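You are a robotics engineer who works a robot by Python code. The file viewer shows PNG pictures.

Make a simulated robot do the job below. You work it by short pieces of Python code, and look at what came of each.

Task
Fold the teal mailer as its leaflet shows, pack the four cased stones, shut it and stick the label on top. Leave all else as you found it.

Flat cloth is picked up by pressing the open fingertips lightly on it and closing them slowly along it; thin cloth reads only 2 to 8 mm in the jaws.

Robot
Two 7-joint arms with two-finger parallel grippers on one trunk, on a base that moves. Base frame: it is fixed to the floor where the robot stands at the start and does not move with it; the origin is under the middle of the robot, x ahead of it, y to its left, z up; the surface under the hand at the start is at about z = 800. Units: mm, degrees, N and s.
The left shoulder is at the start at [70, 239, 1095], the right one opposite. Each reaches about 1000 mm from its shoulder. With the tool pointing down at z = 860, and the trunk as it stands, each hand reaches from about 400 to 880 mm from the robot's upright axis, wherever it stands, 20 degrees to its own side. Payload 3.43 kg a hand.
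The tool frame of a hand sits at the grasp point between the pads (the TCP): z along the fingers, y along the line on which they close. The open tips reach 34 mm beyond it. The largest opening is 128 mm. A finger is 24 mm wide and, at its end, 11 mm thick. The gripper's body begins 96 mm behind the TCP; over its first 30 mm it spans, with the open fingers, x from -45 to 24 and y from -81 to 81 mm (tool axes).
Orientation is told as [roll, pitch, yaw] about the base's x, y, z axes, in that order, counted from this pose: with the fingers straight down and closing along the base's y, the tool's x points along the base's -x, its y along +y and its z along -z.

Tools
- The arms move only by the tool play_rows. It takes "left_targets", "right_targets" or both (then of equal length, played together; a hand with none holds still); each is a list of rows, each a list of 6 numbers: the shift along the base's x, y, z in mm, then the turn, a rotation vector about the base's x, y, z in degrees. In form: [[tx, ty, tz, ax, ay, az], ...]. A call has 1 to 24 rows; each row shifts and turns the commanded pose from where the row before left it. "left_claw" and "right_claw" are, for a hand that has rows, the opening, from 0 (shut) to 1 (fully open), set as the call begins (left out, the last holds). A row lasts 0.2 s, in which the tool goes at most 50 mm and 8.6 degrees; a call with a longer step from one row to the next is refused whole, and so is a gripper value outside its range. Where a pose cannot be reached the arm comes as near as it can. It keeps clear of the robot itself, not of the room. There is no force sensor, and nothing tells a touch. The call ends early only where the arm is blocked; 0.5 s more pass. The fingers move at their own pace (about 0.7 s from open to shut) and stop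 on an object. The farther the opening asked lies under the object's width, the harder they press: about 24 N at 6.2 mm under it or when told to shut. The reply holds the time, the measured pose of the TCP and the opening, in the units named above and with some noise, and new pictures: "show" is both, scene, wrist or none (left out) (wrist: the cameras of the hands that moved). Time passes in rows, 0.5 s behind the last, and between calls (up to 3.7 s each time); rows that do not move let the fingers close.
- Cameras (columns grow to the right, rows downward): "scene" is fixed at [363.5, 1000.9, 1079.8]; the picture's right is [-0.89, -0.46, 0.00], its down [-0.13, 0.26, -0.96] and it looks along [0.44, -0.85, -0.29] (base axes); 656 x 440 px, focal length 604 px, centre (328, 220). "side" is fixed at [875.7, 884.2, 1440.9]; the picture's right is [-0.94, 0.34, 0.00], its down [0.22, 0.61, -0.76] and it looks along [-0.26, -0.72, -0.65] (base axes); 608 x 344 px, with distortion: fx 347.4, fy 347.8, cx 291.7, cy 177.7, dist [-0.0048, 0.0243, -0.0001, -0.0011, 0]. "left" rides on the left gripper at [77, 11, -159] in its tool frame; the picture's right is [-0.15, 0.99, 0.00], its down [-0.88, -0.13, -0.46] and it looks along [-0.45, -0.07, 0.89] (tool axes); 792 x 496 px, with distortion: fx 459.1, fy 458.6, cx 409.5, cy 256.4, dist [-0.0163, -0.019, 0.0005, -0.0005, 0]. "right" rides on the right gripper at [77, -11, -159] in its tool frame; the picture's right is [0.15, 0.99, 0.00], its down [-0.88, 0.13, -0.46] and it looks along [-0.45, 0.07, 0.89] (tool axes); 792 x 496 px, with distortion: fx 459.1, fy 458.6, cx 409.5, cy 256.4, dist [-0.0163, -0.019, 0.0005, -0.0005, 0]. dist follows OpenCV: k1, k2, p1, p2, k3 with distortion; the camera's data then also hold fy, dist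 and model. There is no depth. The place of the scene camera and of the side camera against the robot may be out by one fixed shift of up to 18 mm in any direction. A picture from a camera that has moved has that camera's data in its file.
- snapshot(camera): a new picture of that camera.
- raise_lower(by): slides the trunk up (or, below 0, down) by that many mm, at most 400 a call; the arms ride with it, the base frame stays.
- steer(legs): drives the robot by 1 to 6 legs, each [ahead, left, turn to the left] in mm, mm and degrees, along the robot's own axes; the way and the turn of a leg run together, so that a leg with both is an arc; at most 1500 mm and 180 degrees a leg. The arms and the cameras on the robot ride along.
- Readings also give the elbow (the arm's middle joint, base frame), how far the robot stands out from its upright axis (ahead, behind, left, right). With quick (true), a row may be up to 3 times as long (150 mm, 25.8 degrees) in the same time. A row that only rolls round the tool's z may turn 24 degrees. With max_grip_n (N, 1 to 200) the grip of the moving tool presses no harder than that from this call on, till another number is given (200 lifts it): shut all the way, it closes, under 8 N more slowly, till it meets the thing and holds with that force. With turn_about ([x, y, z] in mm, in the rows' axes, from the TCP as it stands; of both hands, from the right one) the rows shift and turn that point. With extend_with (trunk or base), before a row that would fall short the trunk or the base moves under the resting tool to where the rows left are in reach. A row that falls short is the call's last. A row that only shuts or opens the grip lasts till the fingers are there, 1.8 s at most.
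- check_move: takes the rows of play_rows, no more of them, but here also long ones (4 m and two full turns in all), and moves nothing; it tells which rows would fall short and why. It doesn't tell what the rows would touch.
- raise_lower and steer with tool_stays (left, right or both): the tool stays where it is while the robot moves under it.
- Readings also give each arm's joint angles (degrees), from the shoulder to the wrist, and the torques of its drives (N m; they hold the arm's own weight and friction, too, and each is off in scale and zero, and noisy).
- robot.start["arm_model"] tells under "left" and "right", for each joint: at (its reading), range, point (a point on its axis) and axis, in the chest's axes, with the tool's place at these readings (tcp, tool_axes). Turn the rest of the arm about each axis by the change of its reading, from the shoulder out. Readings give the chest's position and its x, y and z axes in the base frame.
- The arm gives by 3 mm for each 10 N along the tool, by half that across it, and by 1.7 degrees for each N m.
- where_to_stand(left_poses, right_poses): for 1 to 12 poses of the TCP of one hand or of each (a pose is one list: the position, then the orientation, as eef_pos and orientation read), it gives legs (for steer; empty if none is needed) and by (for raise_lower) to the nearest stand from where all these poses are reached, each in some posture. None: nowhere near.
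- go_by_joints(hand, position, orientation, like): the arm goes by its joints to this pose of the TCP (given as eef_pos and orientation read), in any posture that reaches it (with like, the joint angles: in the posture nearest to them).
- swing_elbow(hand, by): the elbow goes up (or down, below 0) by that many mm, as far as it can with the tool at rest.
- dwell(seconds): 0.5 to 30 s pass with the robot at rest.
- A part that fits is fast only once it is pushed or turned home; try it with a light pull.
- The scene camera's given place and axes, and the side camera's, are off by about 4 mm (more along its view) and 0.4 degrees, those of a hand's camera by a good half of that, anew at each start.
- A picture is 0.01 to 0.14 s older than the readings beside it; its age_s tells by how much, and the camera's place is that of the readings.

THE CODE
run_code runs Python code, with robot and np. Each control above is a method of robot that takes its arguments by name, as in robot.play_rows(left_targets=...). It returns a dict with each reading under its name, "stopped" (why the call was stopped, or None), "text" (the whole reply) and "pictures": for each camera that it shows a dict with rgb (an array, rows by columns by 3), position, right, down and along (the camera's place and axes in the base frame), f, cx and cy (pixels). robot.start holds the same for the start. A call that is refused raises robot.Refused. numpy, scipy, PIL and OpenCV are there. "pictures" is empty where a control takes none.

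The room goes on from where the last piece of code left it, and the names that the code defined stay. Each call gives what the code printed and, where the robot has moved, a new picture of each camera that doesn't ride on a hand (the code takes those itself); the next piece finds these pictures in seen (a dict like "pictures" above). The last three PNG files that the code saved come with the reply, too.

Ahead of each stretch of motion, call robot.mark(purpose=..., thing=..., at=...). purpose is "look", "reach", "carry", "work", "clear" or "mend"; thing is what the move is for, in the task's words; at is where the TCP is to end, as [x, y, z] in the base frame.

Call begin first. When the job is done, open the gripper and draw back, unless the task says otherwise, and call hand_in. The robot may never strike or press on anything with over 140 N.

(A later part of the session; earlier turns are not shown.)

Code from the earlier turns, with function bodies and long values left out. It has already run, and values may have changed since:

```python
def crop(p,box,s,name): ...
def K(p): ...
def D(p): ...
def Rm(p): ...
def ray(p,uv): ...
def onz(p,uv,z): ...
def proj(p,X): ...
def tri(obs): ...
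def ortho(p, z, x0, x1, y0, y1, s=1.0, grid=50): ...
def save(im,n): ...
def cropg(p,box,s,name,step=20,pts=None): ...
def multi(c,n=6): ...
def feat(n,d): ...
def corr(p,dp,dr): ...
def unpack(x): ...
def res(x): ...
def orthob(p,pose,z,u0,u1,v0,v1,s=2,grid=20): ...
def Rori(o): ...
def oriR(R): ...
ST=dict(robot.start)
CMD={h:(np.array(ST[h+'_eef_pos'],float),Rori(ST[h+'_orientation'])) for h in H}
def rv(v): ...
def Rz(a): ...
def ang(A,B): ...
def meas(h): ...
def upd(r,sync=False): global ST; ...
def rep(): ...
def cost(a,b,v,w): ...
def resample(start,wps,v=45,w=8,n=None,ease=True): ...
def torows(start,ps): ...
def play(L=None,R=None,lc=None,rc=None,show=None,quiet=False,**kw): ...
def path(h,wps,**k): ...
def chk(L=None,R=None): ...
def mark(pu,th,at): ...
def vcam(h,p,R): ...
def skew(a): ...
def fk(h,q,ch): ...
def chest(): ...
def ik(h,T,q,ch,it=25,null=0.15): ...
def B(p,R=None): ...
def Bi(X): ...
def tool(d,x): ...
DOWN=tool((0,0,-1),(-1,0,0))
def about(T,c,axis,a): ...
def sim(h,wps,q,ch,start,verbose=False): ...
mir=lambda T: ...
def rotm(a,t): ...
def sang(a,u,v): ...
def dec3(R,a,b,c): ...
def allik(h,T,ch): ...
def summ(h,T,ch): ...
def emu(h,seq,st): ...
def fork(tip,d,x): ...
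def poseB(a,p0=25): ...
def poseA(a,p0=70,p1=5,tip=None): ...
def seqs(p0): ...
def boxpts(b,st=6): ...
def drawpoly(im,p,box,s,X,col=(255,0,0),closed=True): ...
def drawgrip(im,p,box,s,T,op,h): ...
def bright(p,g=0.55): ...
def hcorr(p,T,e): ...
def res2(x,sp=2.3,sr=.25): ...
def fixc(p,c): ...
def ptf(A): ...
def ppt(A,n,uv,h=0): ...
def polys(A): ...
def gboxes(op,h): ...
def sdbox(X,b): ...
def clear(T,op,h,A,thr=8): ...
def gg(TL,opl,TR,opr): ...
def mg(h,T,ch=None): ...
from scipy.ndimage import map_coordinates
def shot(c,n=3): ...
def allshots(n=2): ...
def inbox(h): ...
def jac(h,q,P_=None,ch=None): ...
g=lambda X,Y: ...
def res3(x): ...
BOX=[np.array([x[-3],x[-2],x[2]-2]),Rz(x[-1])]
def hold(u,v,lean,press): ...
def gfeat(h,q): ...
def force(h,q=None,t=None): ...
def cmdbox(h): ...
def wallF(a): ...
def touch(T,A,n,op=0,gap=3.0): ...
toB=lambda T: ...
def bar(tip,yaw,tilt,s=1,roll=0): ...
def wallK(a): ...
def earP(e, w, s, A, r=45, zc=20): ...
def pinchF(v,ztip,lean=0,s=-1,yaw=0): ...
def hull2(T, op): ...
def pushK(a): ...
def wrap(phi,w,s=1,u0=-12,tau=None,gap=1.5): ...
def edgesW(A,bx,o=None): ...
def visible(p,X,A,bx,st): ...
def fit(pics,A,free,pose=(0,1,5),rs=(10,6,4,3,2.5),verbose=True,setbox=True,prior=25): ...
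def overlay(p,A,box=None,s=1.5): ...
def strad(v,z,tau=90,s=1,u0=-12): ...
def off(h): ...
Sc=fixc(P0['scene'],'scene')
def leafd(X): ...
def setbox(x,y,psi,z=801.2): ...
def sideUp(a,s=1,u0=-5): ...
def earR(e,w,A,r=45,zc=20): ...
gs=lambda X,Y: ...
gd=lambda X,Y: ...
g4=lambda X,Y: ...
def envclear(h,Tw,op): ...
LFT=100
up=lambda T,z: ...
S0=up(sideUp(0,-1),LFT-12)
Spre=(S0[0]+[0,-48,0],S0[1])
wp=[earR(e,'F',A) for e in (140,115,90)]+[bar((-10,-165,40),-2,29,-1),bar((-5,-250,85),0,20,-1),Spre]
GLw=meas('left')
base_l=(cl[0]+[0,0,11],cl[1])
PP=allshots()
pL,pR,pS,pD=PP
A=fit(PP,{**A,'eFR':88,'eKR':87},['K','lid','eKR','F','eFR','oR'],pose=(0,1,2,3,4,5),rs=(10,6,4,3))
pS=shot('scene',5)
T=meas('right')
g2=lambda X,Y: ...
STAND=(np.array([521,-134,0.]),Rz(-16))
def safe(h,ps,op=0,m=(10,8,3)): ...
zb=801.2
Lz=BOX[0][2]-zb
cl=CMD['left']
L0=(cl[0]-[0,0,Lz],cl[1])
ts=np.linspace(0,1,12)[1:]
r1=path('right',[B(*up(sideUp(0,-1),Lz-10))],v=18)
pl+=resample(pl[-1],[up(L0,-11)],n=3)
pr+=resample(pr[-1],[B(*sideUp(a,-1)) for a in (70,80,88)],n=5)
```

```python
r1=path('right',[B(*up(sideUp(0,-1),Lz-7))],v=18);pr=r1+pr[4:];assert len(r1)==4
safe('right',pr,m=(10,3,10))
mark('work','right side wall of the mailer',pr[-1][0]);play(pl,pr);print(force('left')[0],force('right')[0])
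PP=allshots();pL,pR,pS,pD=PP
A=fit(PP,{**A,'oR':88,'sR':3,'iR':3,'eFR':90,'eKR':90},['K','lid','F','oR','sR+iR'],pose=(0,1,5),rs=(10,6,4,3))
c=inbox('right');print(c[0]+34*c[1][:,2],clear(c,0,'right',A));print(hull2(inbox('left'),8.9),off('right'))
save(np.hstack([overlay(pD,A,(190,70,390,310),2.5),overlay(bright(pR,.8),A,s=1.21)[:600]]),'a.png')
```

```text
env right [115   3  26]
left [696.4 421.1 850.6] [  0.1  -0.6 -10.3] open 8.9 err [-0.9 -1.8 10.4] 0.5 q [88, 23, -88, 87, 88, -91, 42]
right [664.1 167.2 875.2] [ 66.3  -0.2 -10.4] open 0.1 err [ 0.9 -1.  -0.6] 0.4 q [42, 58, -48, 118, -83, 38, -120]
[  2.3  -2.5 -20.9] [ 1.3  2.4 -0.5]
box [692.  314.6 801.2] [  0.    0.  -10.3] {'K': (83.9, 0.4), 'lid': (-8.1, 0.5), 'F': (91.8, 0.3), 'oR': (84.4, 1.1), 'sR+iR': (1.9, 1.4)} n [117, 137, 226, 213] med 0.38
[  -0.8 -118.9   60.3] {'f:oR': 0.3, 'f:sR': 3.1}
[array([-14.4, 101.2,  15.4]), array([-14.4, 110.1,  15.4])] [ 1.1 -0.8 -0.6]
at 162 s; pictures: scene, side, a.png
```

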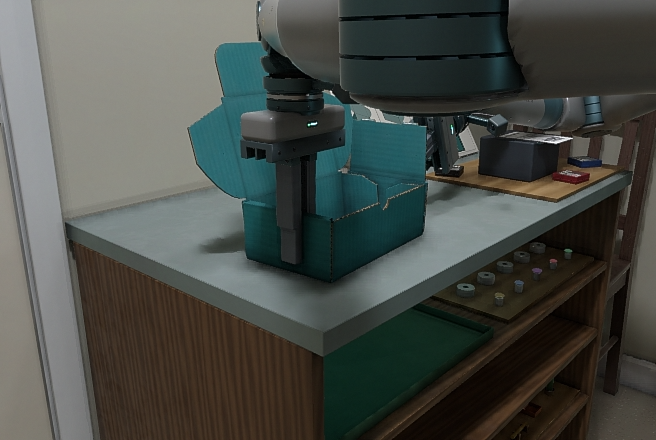

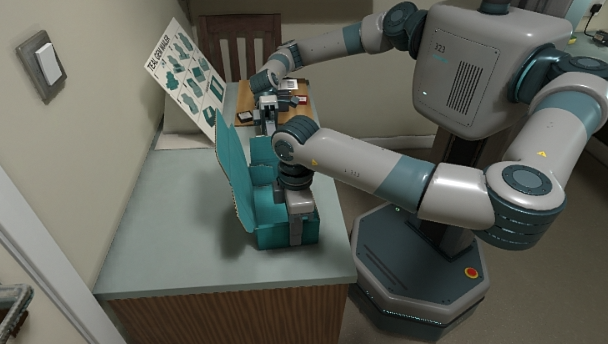

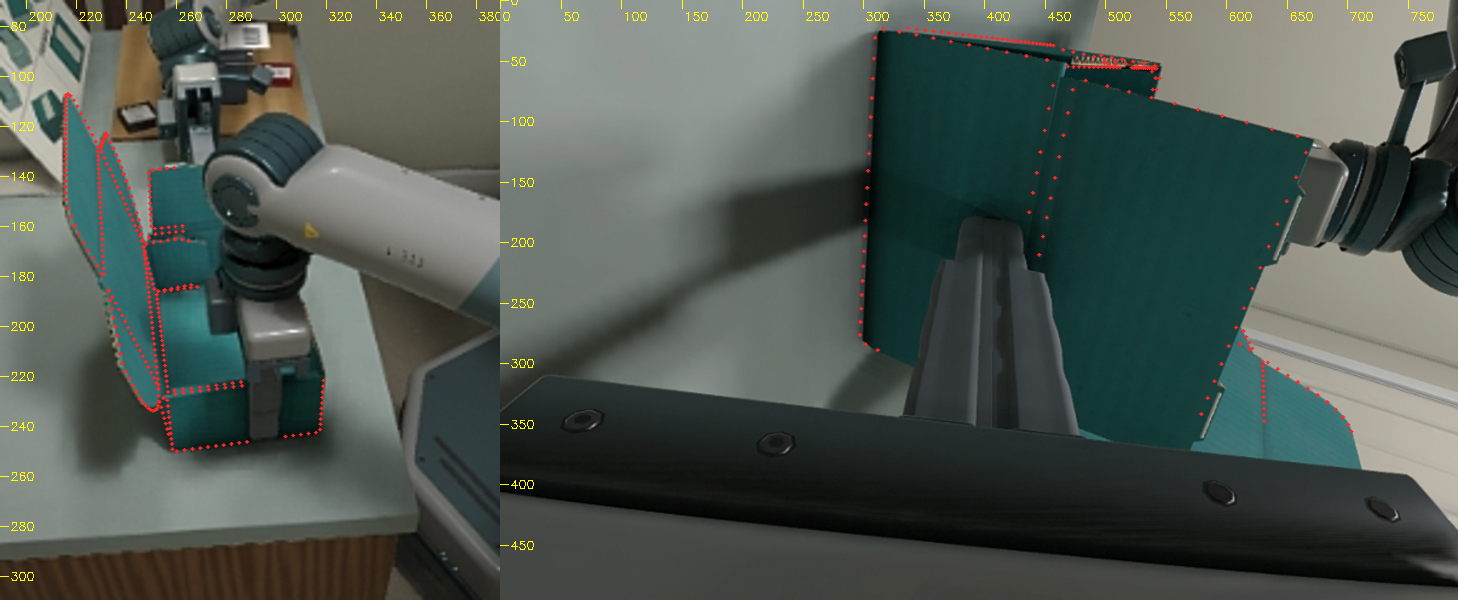

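```python
BOX[0]=BOX[0]+BOX[1]@[0,0.6,0]
p0_=path('right',[B(*bar((-5,-121,84),0,24,-1))],v=14)
pr=resample(p0_[-1],[B(*wrap(p,42,-1,-5)[0]) for p in (30,45,60,75,90,105,120,128,135,141,146,150,151.5)],v=8,w=5)
safe('right',p0_+pr,42);print(len(pr),min(gg(meas('left'),9,T,42) for T in pr));chk(R=p0_+pr)
mark('work','right inner wall of the mailer',pr[-1][0]);play(R=p0_,quiet=True)
play(R=pr,rc=42);print(force('left')[0],force('right')[0])
PP=allshots();pL,pR,pS,pD=PP
A=fit(PP,{**A,'oR':90,'sR':74,'iR':74},['K','lid','oR','sR+iR'],pose=(0,1,5),rs=(8,6,4,3))
print(hull2(inbox('right'),42.6),off('right'))
save(np.hstack([overlay(bright(pL,.8),A,(0,100,400,440),1.765)[:600],overlay(bright(pR,.8),A,(200,30,650,380),1.72)[:600]]),'a.png')
```

```text
env right [140  73  14]
17 51
every row is in reach
left [696.6 421.1 850.5] [  0.   -0.6 -10.3] open 8.9 err [-0.7 -1.8 10.3] 0.4 q [89, 23, -88, 87, 88, -91, 42]
right [669.8 223.2 852. ] [  7.7   0.  -10.4] open 41.9 err [-0.3  0.2 -0.2] 0.2 q [78, 32, -74, 106, -98, 95, -86]
[  2.8  -1.1 -20.4] [ 1.5 -1.2 -2. ]
box [691.7 315.1 801.2] [  0.    0.  -10.3] {'K': (84.3, 0.4), 'lid': (-8.4, 0.6), 'oR': (89.9, 0.4), 'sR+iR': (74.6, 0.3)} n [99, 127, 206, 206] med 0.3
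[array([  -5.2, -110.9,   14.3]), array([ -5.1, -68.7,  20. ])] [-0.4  0.1 -0.2]
at 167 s; pictures: scene, side, a.png
```

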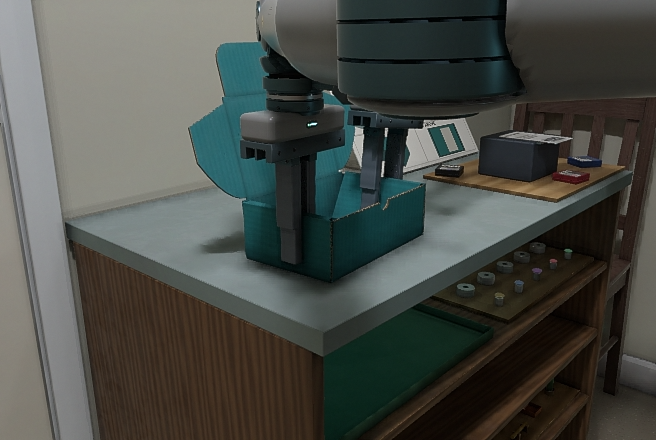

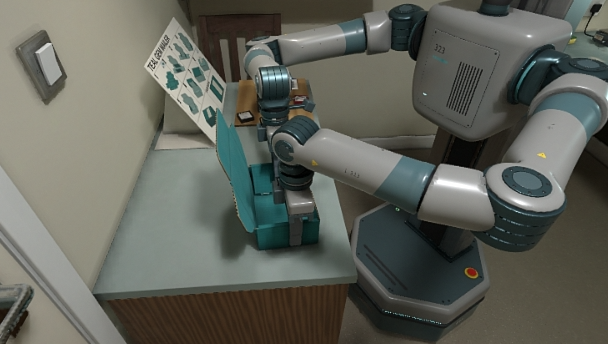

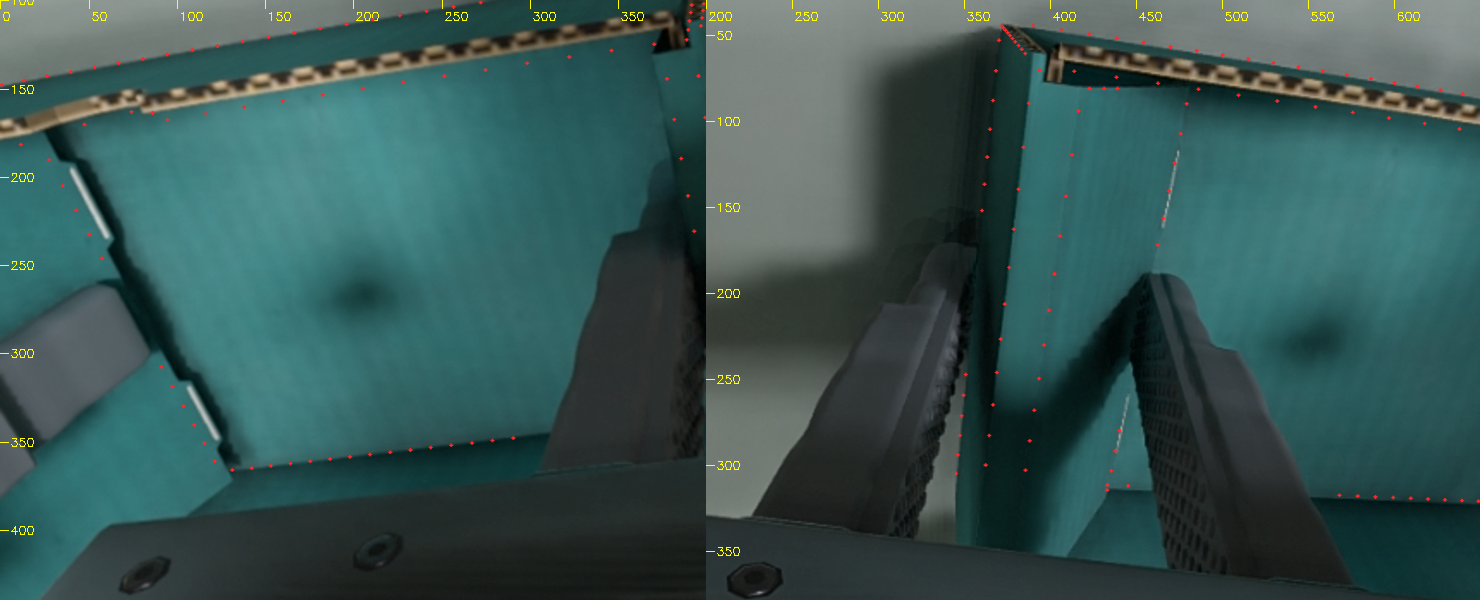

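```python
sr=lambda v,z,t=90:B(*strad(v,z,t,-1,-5))
mark('work','right inner wall of the mailer',sr(105,9)[0])
play(R=path('right',[sr(94,17)],n=2),quiet=True)
play(R=path('right',[sr(99,17)],n=1),rc=32,quiet=True)
play(R=path('right',[sr(104.6,17,90.5)],n=1),rc=22,quiet=True);print(hull2(inbox('right'),ST['right_opening']))
play(R=[CMD['right']]*4,rc=0,max_grip_n=13,quiet=True);print(hull2(inbox('right'),ST['right_opening']),force('right')[0])
p0=shot('left',2)
play(R=path('right',[sr(105,-3,90.5)],n=5),quiet=True);print(hull2(inbox('right'),ST['right_opening']),force('right')[0],ST['left_opening'])
p1=shot('left',2)
save(np.hstack([cropg(bright(p,.7),(0,150,160,400),3.5,None) for p in (p0,p1)]),'a.png')
```

```text
[array([  -4. , -114.8,   16.4]), array([ -3.9, -92.2,  16.4])]
[array([  -5.1, -110.1,   16.9]), array([  -5.1, -100.9,   16.9])] [ 1.3  2.8 -1.9]
[array([  -4.9, -110.9,    3.9]), array([  -4.8, -101.7,    3.9])] [  2.7   5.5 -15.6] 8.9
at 173 s; pictures: scene, side, a.png
```

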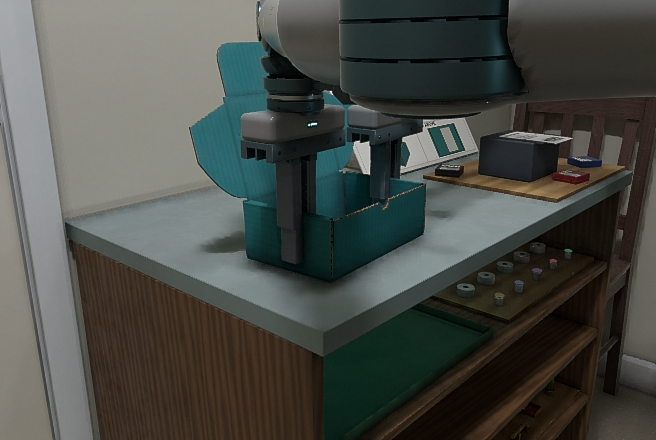

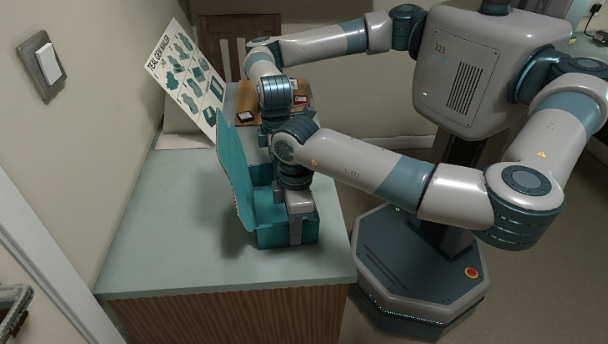

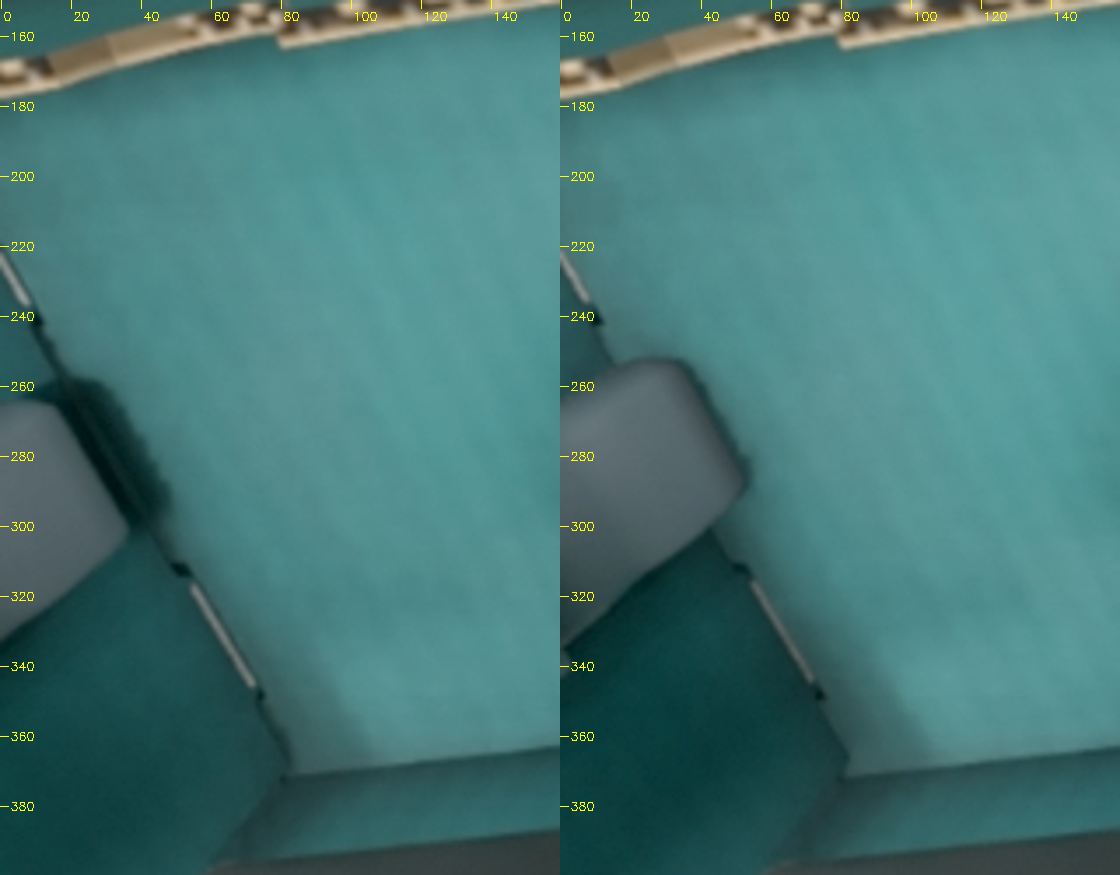

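```python
play(R=path('right',[sr(105.3,3.5,90.3)],n=1),quiet=True)
play(R=path('right',[sr(104,14,90)],n=2),rc=28,max_grip_n=200);print(hull2(inbox('right'),ST['right_opening']))
pL=shot('left',3);pR=shot('right',3)
save(np.hstack([cropg(bright(pL,.7),(0,150,160,400),3.4,None),cropg(bright(pR,.7),(280,30,520,370),2.5,None)]),'a.png')
```

```text
left [696.3 419.9 851.9] [ -0.1  -0.6 -10.3] open 8.9 err [-1.  -3.  11.7] 0.4 q [89, 23, -88, 87, 88, -91, 42]
right [668.2 213.9 849.6] [  0.    0.  -10.5] open 28.3 err [-0.   0.2  0.4] 0.2 q [80, 29, -76, 103, -97, 100, -85]
[array([  -5.1, -117.9,   14.4]), array([ -5. , -89.6,  14.4])]
at 175 s; pictures: scene, side, a.png
```

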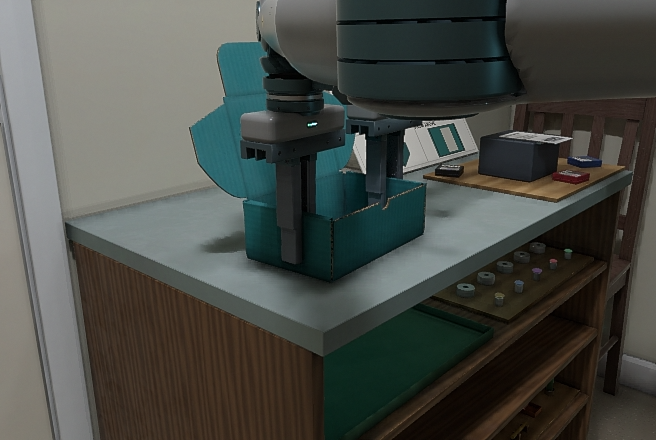

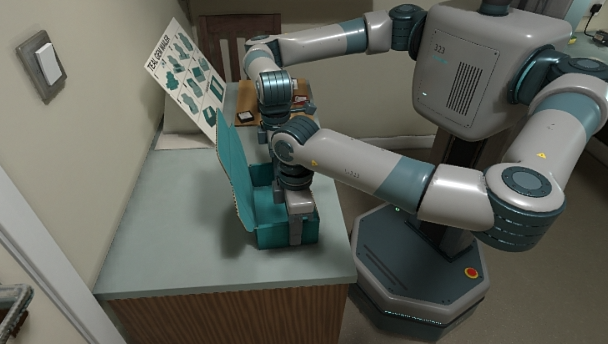

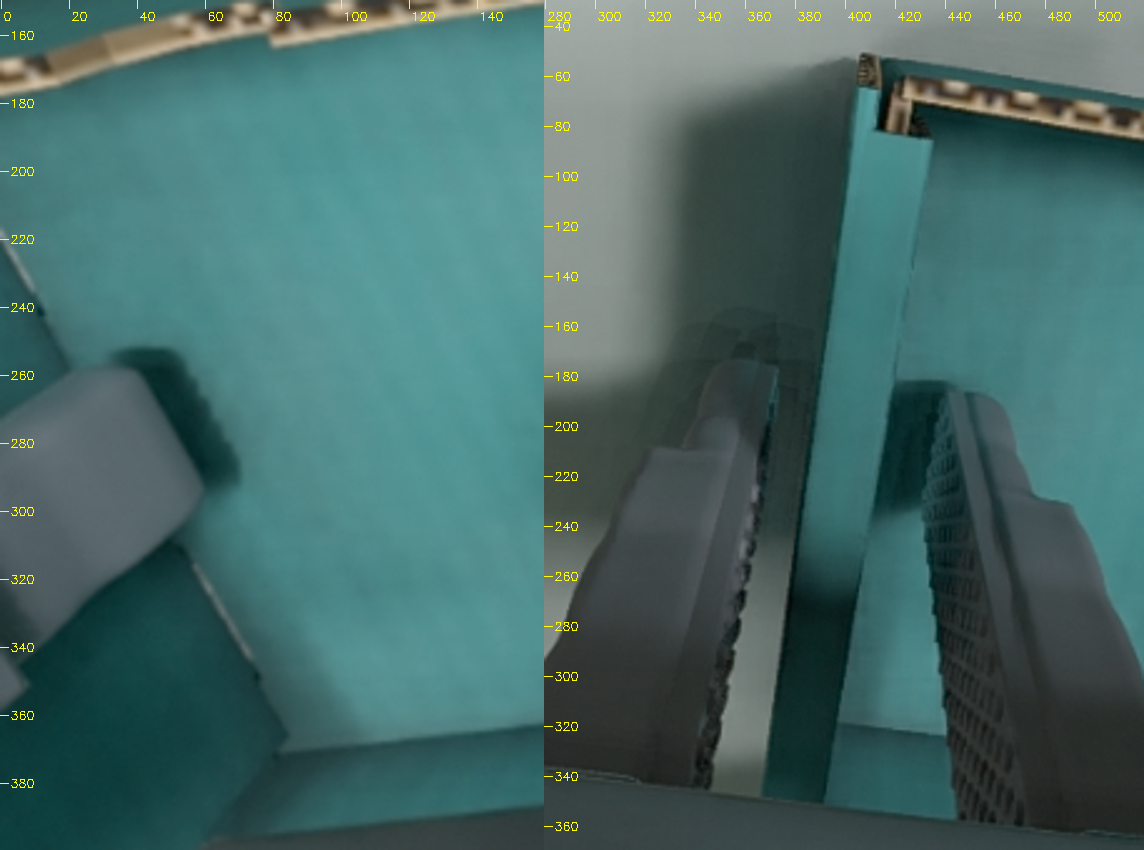

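```python
def prof(p,c,t):
    t=np.array(t,float);t/=np.linalg.norm(t);n=np.array([t[1],-t[0]]);ss=np.arange(-8,8.1,1.)
    im=(p['rgb'][...,0]/255.)**2.2
    v=np.mean([map_coordinates(im,[c[1]+t[1]*k+n[1]*ss,c[0]+t[0]*k+n[0]*ss],order=1) for k in range(-8,9,2)],0);return (v*1000).round().astype(int)
print(prof(p0,(63,331),(18,30)));print(prof(p1,(63,331),(18,30)));print(prof(pL,(65,328),(16,29)))
print(prof(PP[0],(115,333),(18,30)))
print(proj(pL,[B((35,-100.3,z)) for z in (2.5,3.5,4.5)]).round(1).tolist())
```

```text
[ 2  2  1  1  1  1  4 26 64 31  9  9 10  9 10 10 11]
[ 0  0  0  0  0  0  1  3 19 25 13  8  7  7  7  8  9]
[ 1  1  1  1  1  2  9 28 25 11  8  8  8  9 10 11 11]
[ 12  11  11  11  13  40 160 331 263  92  16   1   0   0   0   0   1]
[[66.9, 330.8], [65.7, 331.8], [64.6, 332.9]]
at 175 s; pictures: none, as the robot has not moved
```

```python
A.update(oR=90,sR=90,iR=90,eFR=90,eKR=90,F=90)
cl=inbox('left');cr=inbox('right')
mark('clear','teal mailer',B(cl[0]+[0,0,78]))
play(path('left',[B(cl[0]+[0,2,0],cl[1])],n=1),[CMD['right']],quiet=True)
TV=(np.array([500,-190,1030.]),Rz(-14)@DOWN)
pl=path('left',[B(cl[0]+[0,2,74],cl[1]),B(cl[0]+[-10,55,84],cl[1])],v=30)
pr=path('right',[B(cr[0]+[0,0,80],cr[1]),B(cr[0]+[-40,-100,130],cr[1]),TV],v=45)
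safe('right',pr,80);print([clear(toB(T),28,'right',A,6) for T in pr[:6]]);chk(pl+[pl[-1]]*(len(pr)-len(pl)),pr)
mark('reach','cased stones',TV[0])
play([CMD['left']]+pl[:3],[CMD['right']]+pr[:3],lc=32,quiet=True)
play(pl[3:],pr[3:],rc=80)
pR=shot('right',4);PT=pR
save(cropg(pR,(100,0,700,380),2.3,None),'a.png')
```

```text
env right [216  93  37]
[{}, {}, {}, {}, {}, {}]
every row is in reach
left [696.7 472.7 937. ] [  0.2  -0.4 -10.3] open 31.9 err [ 0.4 -3.1  1.1] 0.4 q [94, 27, -85, 86, 93, -97, 37]
right [ 502.  -188.3 1029.3] [  0.1   0.3 -14.2] open 79.8 err [ 2.   1.7 -0.7] 0.4 q [100, 89, -69, 130, -68, 114, -109]
at 182 s; pictures: scene, side, a.png
```

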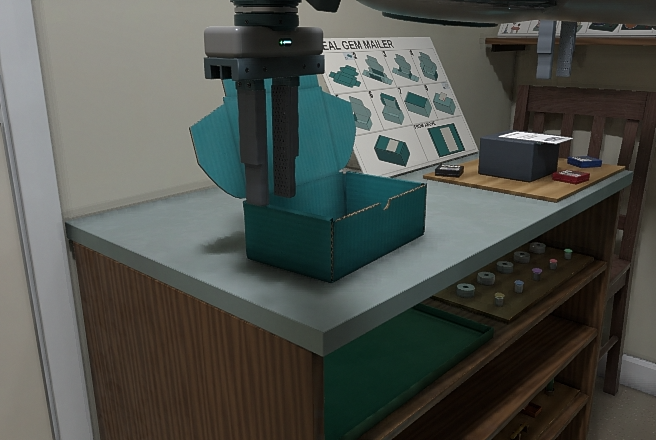

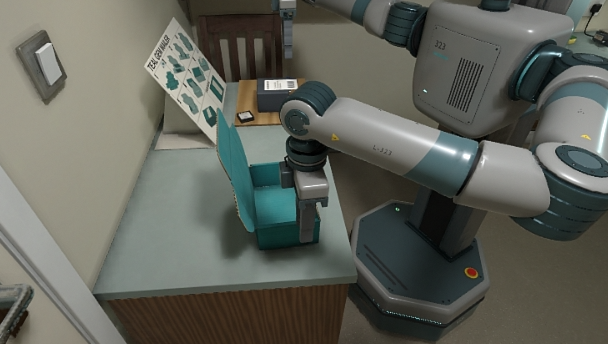

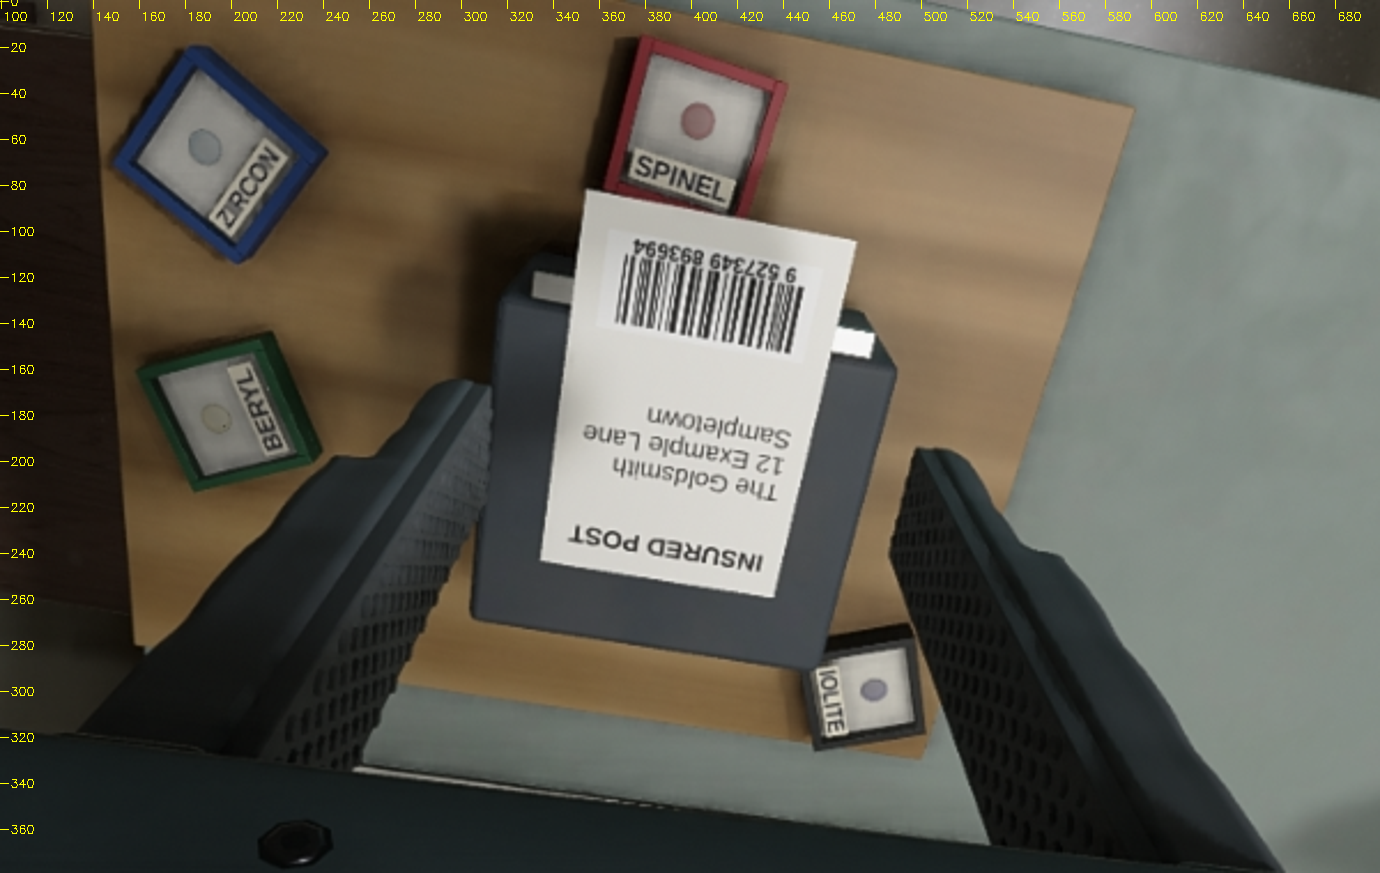

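```python
gt=lambda X,Y:(100+X/2.3-.5,Y/2.3-.5)
pS=shot('scene',4);pD=shot('side',4)
print('lab',tri([(PT,gt(857,241)),(pS,g2(880,413))]),tri([(PT,gt(586,190)),(pS,g2(980,381))]))
print('tray',tri([(PT,gt(1134,108)),(pS,g2(893,728))]))
print('red',tri([(PT,gt(787,85)),(pS,g2(1002,612))]),tri([(PT,gt(641,36)),(pS,g2(1079,593))]))
CS=dict(zircon=[(190,46),(314,156),(232,262),(114,161)],beryl=[(137,371),(265,340),(310,462),(194,491)],spinel=[(641,36),(787,85),(748,228),(604,186)],iolite=[(797,655),(914,640),(927,737),(814,751)])
for n,c in CS.items():
    X=np.array([onz(PT,gt(*q),824) for q in c]);e=np.roll(X,-1,0)-X
    print(n,X.mean(0),np.linalg.norm(e,axis=1),np.degrees(np.arctan2(e[:,1],e[:,0])))
print([onz(PT,gt(*q),885) for q in [(586,190),(857,241),(774,598),(540,561)]])
print([onz(PT,gt(*q),884) for q in [(500,300),(896,370),(820,670),(470,615)]],[onz(PT,gt(*q),881) for q in [(532,272),(873,332),(870,358)]])
save(ortho(PT,824,390,720,-400,-80,3,20),'a.png')
```

```text
lab (array([ 480.6, -141. ,  883.6]), [0.9, 0.9]) (array([ 459.9, -214.3,  883.5]), [0.8, 0.8])
tray (array([458.1, -40. , 812.9]), [1.5, 1.5])
red (array([ 441.2, -153.8,  823.7]), [0.8, 0.8]) (array([ 422.9, -197.8,  822.4]), [0.9, 0.9])
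zircon [ 444.6 -340.1  824. ] [46.8 47.  45.8 46.2] [  40.2  -50.7 -140.8  130.5]
beryl [ 530.3 -361.8  824. ] [48.8 45.8 46.8 46.8] [  97.     4.4  -81.7 -173. ]
spinel [ 454.  -184.1  824. ] [47.5 44.8 49.  45.9] [  67.5  -20.6 -111.3  157.4]
iolite [ 673.4 -137.6  824. ] [47.2 48.3 47.9 48.3] [  92.7    6.   -87.2 -174.9]
[array([ 460.5, -214.1,  885. ]), array([ 481.2, -141.1,  885. ]), array([ 591.2, -172.1,  885. ]), array([ 570.2, -245.8,  885. ])]
[array([ 487.6, -243.2,  884. ]), array([ 519.3, -130.8,  884. ]), array([ 620.9, -158.5,  884. ]), array([ 587.9, -272.4,  884. ])] [array([ 481.3, -233.2,  881. ]), array([ 508.2, -136.9,  881. ]), array([ 515.8, -138. ,  881. ])]
at 182 s; pictures: a.png
```

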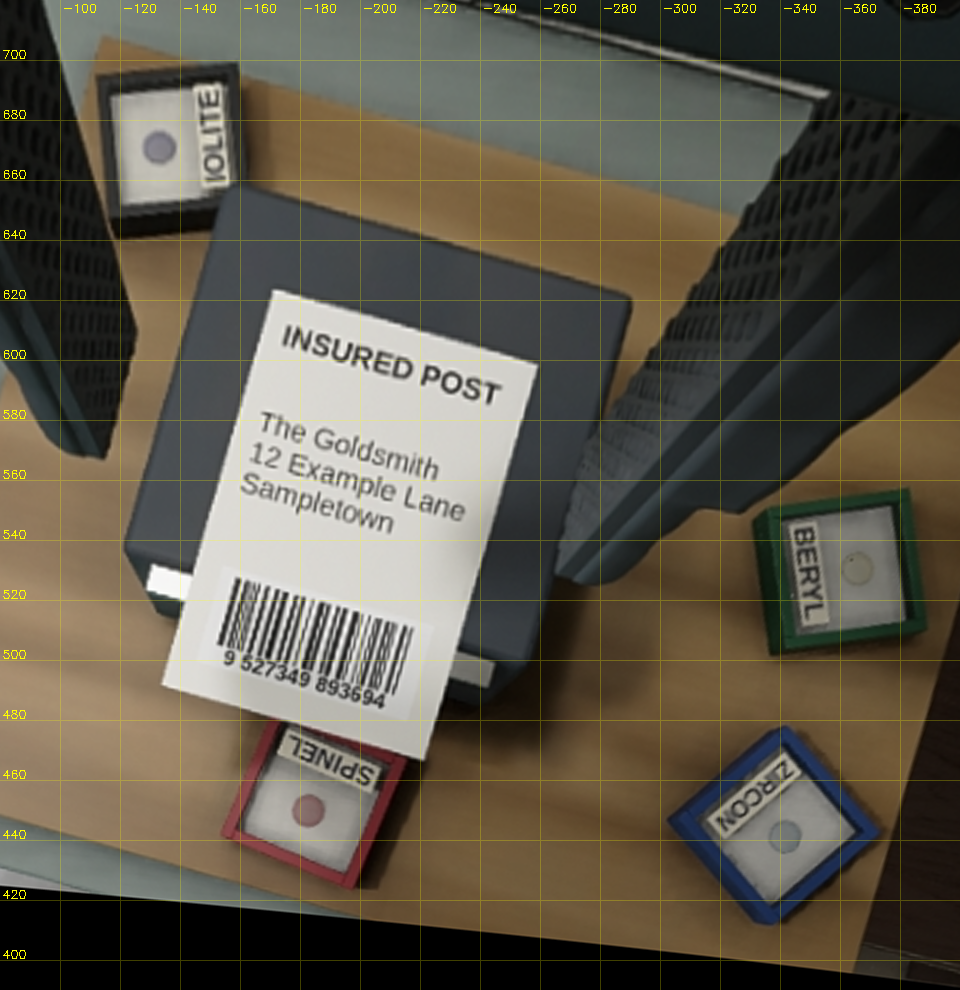

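```python
def top(x,y,ztip,yaw): return (np.array([x,y,ztip+34.]),Rz(yaw)@DOWN)
STAND=(np.array([519.3,-130.8,0.]),Rz(-15.7));LAB=(np.array([470.5,-177.6,884.]),Rz(-15.7))
def envclear(h,Tw,op):
    X=np.vstack([boxpts(k,8) for k in sum(gboxes(op,h),[])])@Tw[1].T+Tw[0]
    d=min(sdbox((X-STAND[0])@STAND[1],((-11,107),(-119,0),(800,885))).min(),sdbox((X-LAB[0])@LAB[1],((0,115),(-38,38),(-2,2))).min())
    return round(leafd(X)),round(d),round(X[:,2].min()-800)
f=Rz(-20.5)@[1,0,0];sp=np.array([454,-184.1,0])-10*f
pr=path('right',[top(sp[0]-8,sp[1]+3,895,-20.5),top(sp[0]-3,sp[1]+1,850,-20.5)],v=40);safe('right',pr,64,m=(10,6,5));chk(R=pr+[top(*sp[:2],812.5,-20.5)])
mark('reach','spinel case',top(*sp[:2],812.5,-20.5)[0]);play(R=pr,rc=64)
pR=shot('right',3);save(ortho(pR,823.5,390,520,-260,-110,5,10),'a.png')
```

```text
env right [283  12  50]
right hand would fall short: row 5 (row 5: joint 4 at its end (1 is at the shoulder); short by 34.0 mm and 0.0 degrees; the last pose is in reach with the trunk moved by 50.0 mm; with extend_with the robot looks for a place from which the rows are in reach)
left [696.9 473.  936.8] [  0.2  -0.4 -10.3] open 31.9 err [ 0.6 -2.8  0.9] 0.4 q [94, 27, -85, 86, 93, -97, 37]
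right [ 442.7 -177.3  932.3] [ -0.1   0.4 -20.1] open 64.0 err [ 1.1  2.3 48.3] 0.6 q [93, 98, -76, 144, -76, 100, -101]
at 183 s; pictures: scene, side, a.png
```

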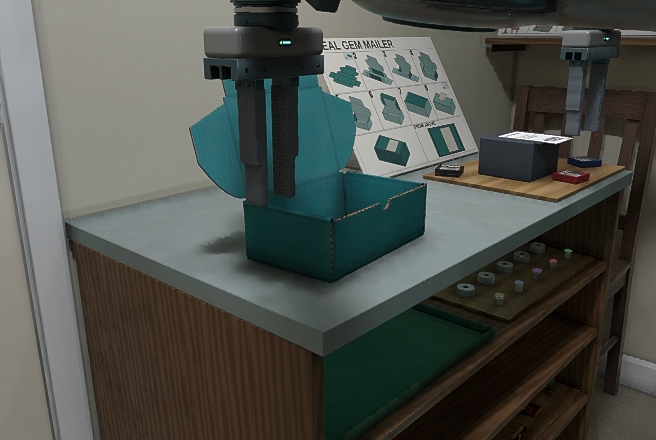

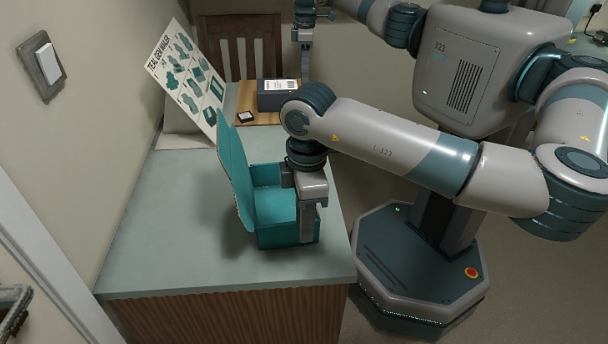

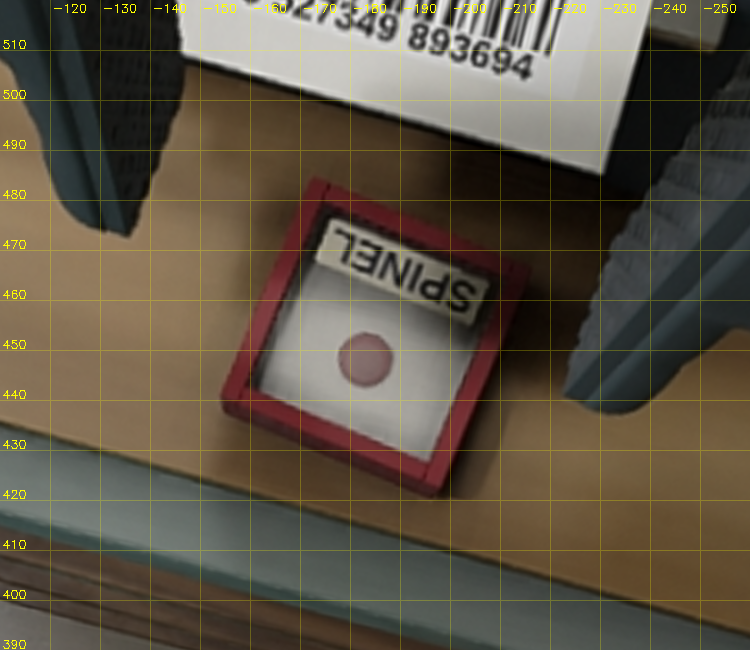

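```python
CMD['right']=meas('right')
def chk(L=None,R=None,hard=True):
    a={}
    for h,p in (('left',L),('right',R)):
        if p is not None:
            st=max(1,int(np.ceil(len(p)/24)));q=p[::-1][::st][::-1];a[h+'_targets']=torows(CMD[h],q)
    if len(a)==2:
        n=max(len(v) for v in a.values());a={k:v+[[0]*6]*(n-len(v)) for k,v in a.items()}
    t=robot.check_move(**a)['text'];print(t[:300])
    if hard: assert t.startswith('every row'),t
def inP(A,n,T):
    t,R=ptf(A)[n];return (t+R@T[0],R@T[1])
def wingP(phi,s,A,w=42,yaw=0,s0=79):
    p=np.radians(phi)
    if phi<=90:
        r=np.interp(phi,[0,90],[47,50]);vt=97+r*np.cos(p)+1.5*np.sin(p);nc=r*np.sin(p)-1.5*np.cos(p)-w/2-10
    else:
        r=(w-2.5)/np.sin(p);vt=97+r*np.cos(p)+1.5*np.sin(p);nc=w/2-2.5
    y=np.radians(yaw);R=tool((0,-s*np.cos(y),-np.sin(y)),(1,0,0));pad=np.array([141+s0,s*vt,1+nc+w/2+5])
    up_=R[:,1]*np.sign(R[2,1]);tip=pad-up_*(w/2+5)
    return inP(A,'lid',(tip-34*R[:,2],R))
def tuckG(t,s,A,r=40,vt=66): return inP({**A,'T':t},'T',fork((270+r,s*vt,1),(0,-s,0),(1,0,0)))
def tuckPush(l,t,A,lean,v=30,r=48):
    Aa={**A,'lid':l,'T':t};a=np.radians(lean);T=fork(ppt(Aa,'T',(270+r,v)),(np.sin(a),0,-np.cos(a)),(-1,0,0));return touch(T,Aa,'T',gap=1.5)
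ST_=dict(spinel=(*sp[:2],-20.5),zircon=(444.6,-340,-50.3),beryl=(530.5,-361.5,7),iolite=(673,-138,4))
fl=LAB[1][:,0]
def labG(back=0,dz=0,tilt=0,roll=1):
    t=np.radians(tilt);return fork(LAB[0]+fl*(16-back)+[0,0,dz],fl*np.cos(t)-[0,0,np.sin(t)],roll*LAB[1][:,1])
for st in [(100,300,0),(100,300,-8),(80,260,0),(120,360,-5),(60,240,0)]:
    ch=(np.array([st[0]+4,st[1],1093.7]),Rz(st[2]));mw=lambda h,T:(lambda a:None if a is None else (int(a[1][2].max()),int(a[1][3].max())))(allik(h,T,ch))
    print(st,'stones',[min(mw('right',top(x,y,z,yw))[0] for z in (812,860,910)) for x,y,yw in ST_.values()],'box',[mg('right',fork((u,v,5),(0,0,-1),(-1,0,0)),ch)[0] for u,v in [(30,27),(-21,-45)]])
    print('   R tuck',[mg('right',tuckG(t,-1,A),ch) for t in (0,55,110)],'wing',[mg('right',wingP(p,-1,A),ch) for p in (0,90,138)],'push',[mg('right',tuckPush(l,t,A,ln),ch)[0] for l,t,ln in [(-8,57,0),(62,62,25),(64,103,55)]])
    print('   L wing',[mg('left',wingP(p,1,A,yaw=y),ch) for p,y in [(0,0),(0,25),(45,15),(90,0),(138,0)]],'lab',[mw('right',labG(b,0,0,r_)) for b in (0,40) for r_ in (1,-1)],[mg('right',fork((-42,-20,95),(1,0,-.2),(0,r_,0)),ch) for r_ in (1,-1)])
```

```text
(100, 300, 0) stones [9, 31, 34, 23] box [31, 38]
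   R tuck [(52, 33), (45, 45), (33, 43)] wing [(59, 41), (47, 38), (47, 38)] push [24, 27, 14]
   L wing [(21, 17), (66, 43), (57, 39), (39, 28), (46, 31)] lab [None, None, None, None] [(13, 13), (13, 13)]
(100, 300, -8) stones [13, 27, 26, 21] box [21, 31]
   R tuck [(58, 36), (52, 47), (31, 47)] wing [(62, 43), (54, 40), (54, 39)] push [13, 20, 11]
   L wing [(28, 21), (59, 40), (59, 39), (43, 29), (49, 33)] lab [(-5, -5), (-5, -5), None, None] [(15, 15), (15, 15)]
(80, 260, 0) stones [7, 27, 29, 26] box [25, 35]
   R tuck [(56, 34), (48, 48), (33, 46)] wing [(62, 42), (49, 39), (50, 38)] push [17, 23, 12]
   L wing [None, (60, 42), (49, 34), (31, 23), (38, 27)] lab [None, None, None, None] [(14, 14), (14, 14)]
(120, 360, -5) stones [16, 36, 35, 15] box [33, 38]
   R tuck [(55, 34), (47, 47), (30, 45)] wing [(58, 38), (50, 38), (49, 38)] push [26, 22, 12]
   L wing [(38, 28), (53, 39), (56, 40), (52, 35), (57, 37)] lab [(0, 0), (0, 0), (-2, -2), (-2, -2)] [(7, 7), (7, 7)]
(60, 240, 0) stones [8, 27, 27, 27] box [21, 32]
   R tuck [(60, 35), (52, 49), (32, 49)] wing [(66, 43), (53, 39), (54, 39)] push [9, 21, 12]
   L wing [None, (54, 39), (43, 31), (23, 18), (31, 24)] lab [None, None, None, None] [(13, 13), (13, 13)]
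at 183 s; pictures: none, as the robot has not moved
```

```python
mark('reach','spinel case',meas('right')[0])
r=upd(robot.steer(legs=[[45,112,-15]],tool_stays='both'),sync=True);print(r['stopped'],ST['robot x, y, heading'],ST['left_elbow'],ST['right_elbow']);rep()
pR=shot('right',3);save(ortho(pR,823.5,390,520,-260,-110,5,10),'a.png')
```

```text
None [104.5, 319.9, -3.6] [555.7, 779.4, 1129.1] [152.1, -350.5, 1106.0]
left [695.7 471.4 936.1] [  0.2  -0.7 -10.8] open 31.9 err [0. 0. 0.] 0.0 q [95, 39, -84, 107, 95, -97, 61]
right [ 439.3 -178.7  932.5] [  0.2   0.5 -20.6] open 64.0 err [0. 0. 0.] 0.0 q [91, 91, -77, 131, -80, 100, -122]
at 187 s; pictures: scene, side, a.png
```

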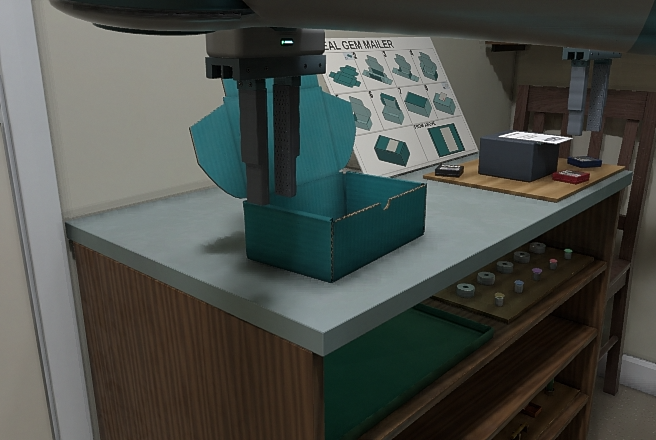

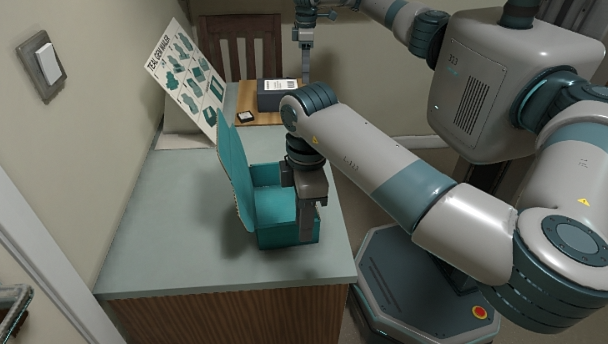

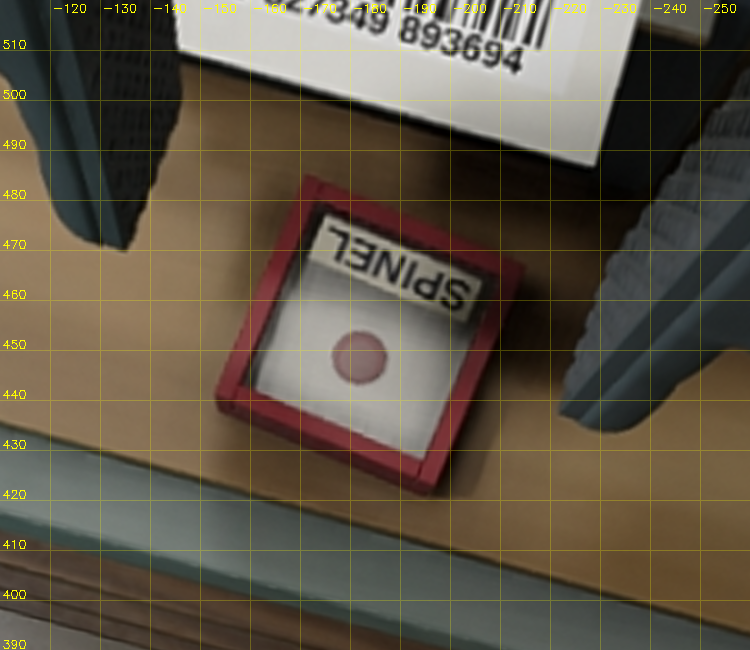

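```python
PP=allshots();A=fit([PP[0],PP[2],PP[3]],A,['K','lid','F'],pose=(0,1,5),rs=(6,4,3))
f=Rz(-22.5)@[1,0,0];sp=np.array([454.3,-184,0])-10*f
G=top(*sp[:2],812.5,-22.5)
pr=path('right',[top(*(sp-3*f)[:2],850,-22.5),G],v=24);safe('right',pr,64,m=(10,6,5))
def inb(u,v,z): return B(*fork((u,v,z),(0,0,-1),(-1,0,0)))
ZP=806.3+1.2-BOX[0][2]
def carry(G,u,v,back=0,via=None):
    f=-G[1][:,0];wp=[(G[0]-back*f+[0,0,22],G[1]),(G[0]-back*f+[0,0,96],G[1])]+(via or [])+[inb(u-18,min(v,-10)-70,106),inb(u,v,92),inb(u,v,ZP+14)]
    p=resample(G,wp,v=45);return p+resample(p[-1],[inb(u,v,ZP)],n=2)
pc=carry(G,20,27,24);safe('right',pc,47,m=(10,6,5));chk(R=pr+pc)
bad=[c for c in (clear(toB(T),62,'right',A,6) for T in pc) if c];print(bad,min(gg(meas('left'),32,T,62) for T in pc))
mark('reach','spinel case',G[0]);play(R=pr)
mark('carry','spinel case',pc[-1][0]);play(R=[G]*2+pc[:4],rc=41);print(ST['right_opening']);assert 43<ST['right_opening']<50
```

```text
box [690.1 314.4 801.2] [  0.    0.  -10.3] {'K': (83.5, 0.4), 'lid': (-7.3, 0.6), 'F': (90.4, 0.3)} n [151, 250, 226] med 0.37
env right [275   6  12]
env right [232  23   8]
every row is in reach
[{'f:base': 5.3}] -8
left [695.5 471.4 936.2] [  0.2  -0.7 -10.8] open 31.9 err [-0.2  0.   0.1] 0.0 q [95, 39, -84, 107, 95, -97, 61]
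right [ 445.4 -178.8  847.3] [  0.1   0.  -22.3] open 64.0 err [0.3 1.4 0.8] 0.2 q [81, 92, -83, 132, -91, 88, -121]
left [695.6 471.4 936.1] [  0.2  -0.7 -10.8] open 31.9 err [-0.1  0.   0. ] 0.0 q [95, 39, -84, 107, 95, -97, 61]
right [ 445.6 -133.5  945.5] [ -0.1   0.1 -21.4] open 47.2 err [0.1 1.4 3.1] 0.1 q [88, 86, -71, 135, -78, 102, -111]
47.2
at 190 s; pictures: scene, side
```

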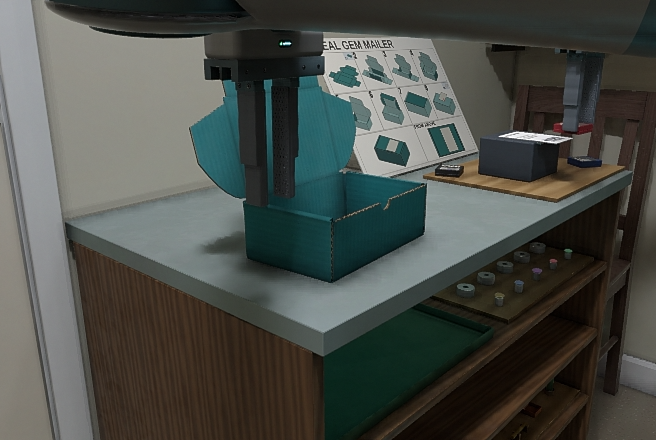

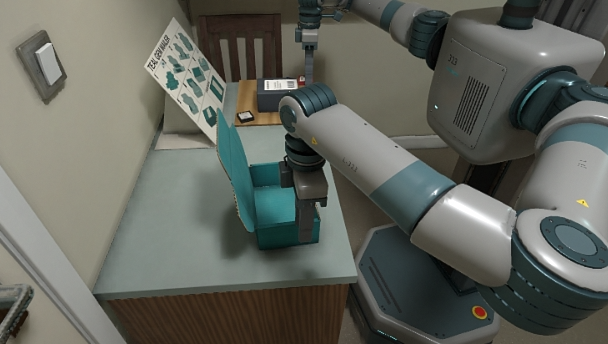

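```python
cl=cmdbox('left');pl=path('left',[B(cl[0]+[-5,45,0],cl[1])],n=3)
print(min(gg(pl[-1],32,T,62) for T in pc))
play(pl,pc[4:]);print(force('right')[0])
pR=shot('right',2);save(overlay(pR,A,s=1.1),'a.png')
```

```text
11
left [699.8 515.9 937.7] [  0.1  -0.7 -10.8] open 31.9 err [ 1.  -0.7  1.6] 0.1 q [95, 44, -84, 108, 95, -97, 56]
right [715.4 336.  842.3] [  0.    0.  -10.3] open 47.2 err [ 0.7 -1.3  0.8] 0.0 q [86, 8, -86, 86, -95, 92, -96]
[ 1.  -0.6 -0.6]
at 195 s; pictures: scene, side, a.png
```

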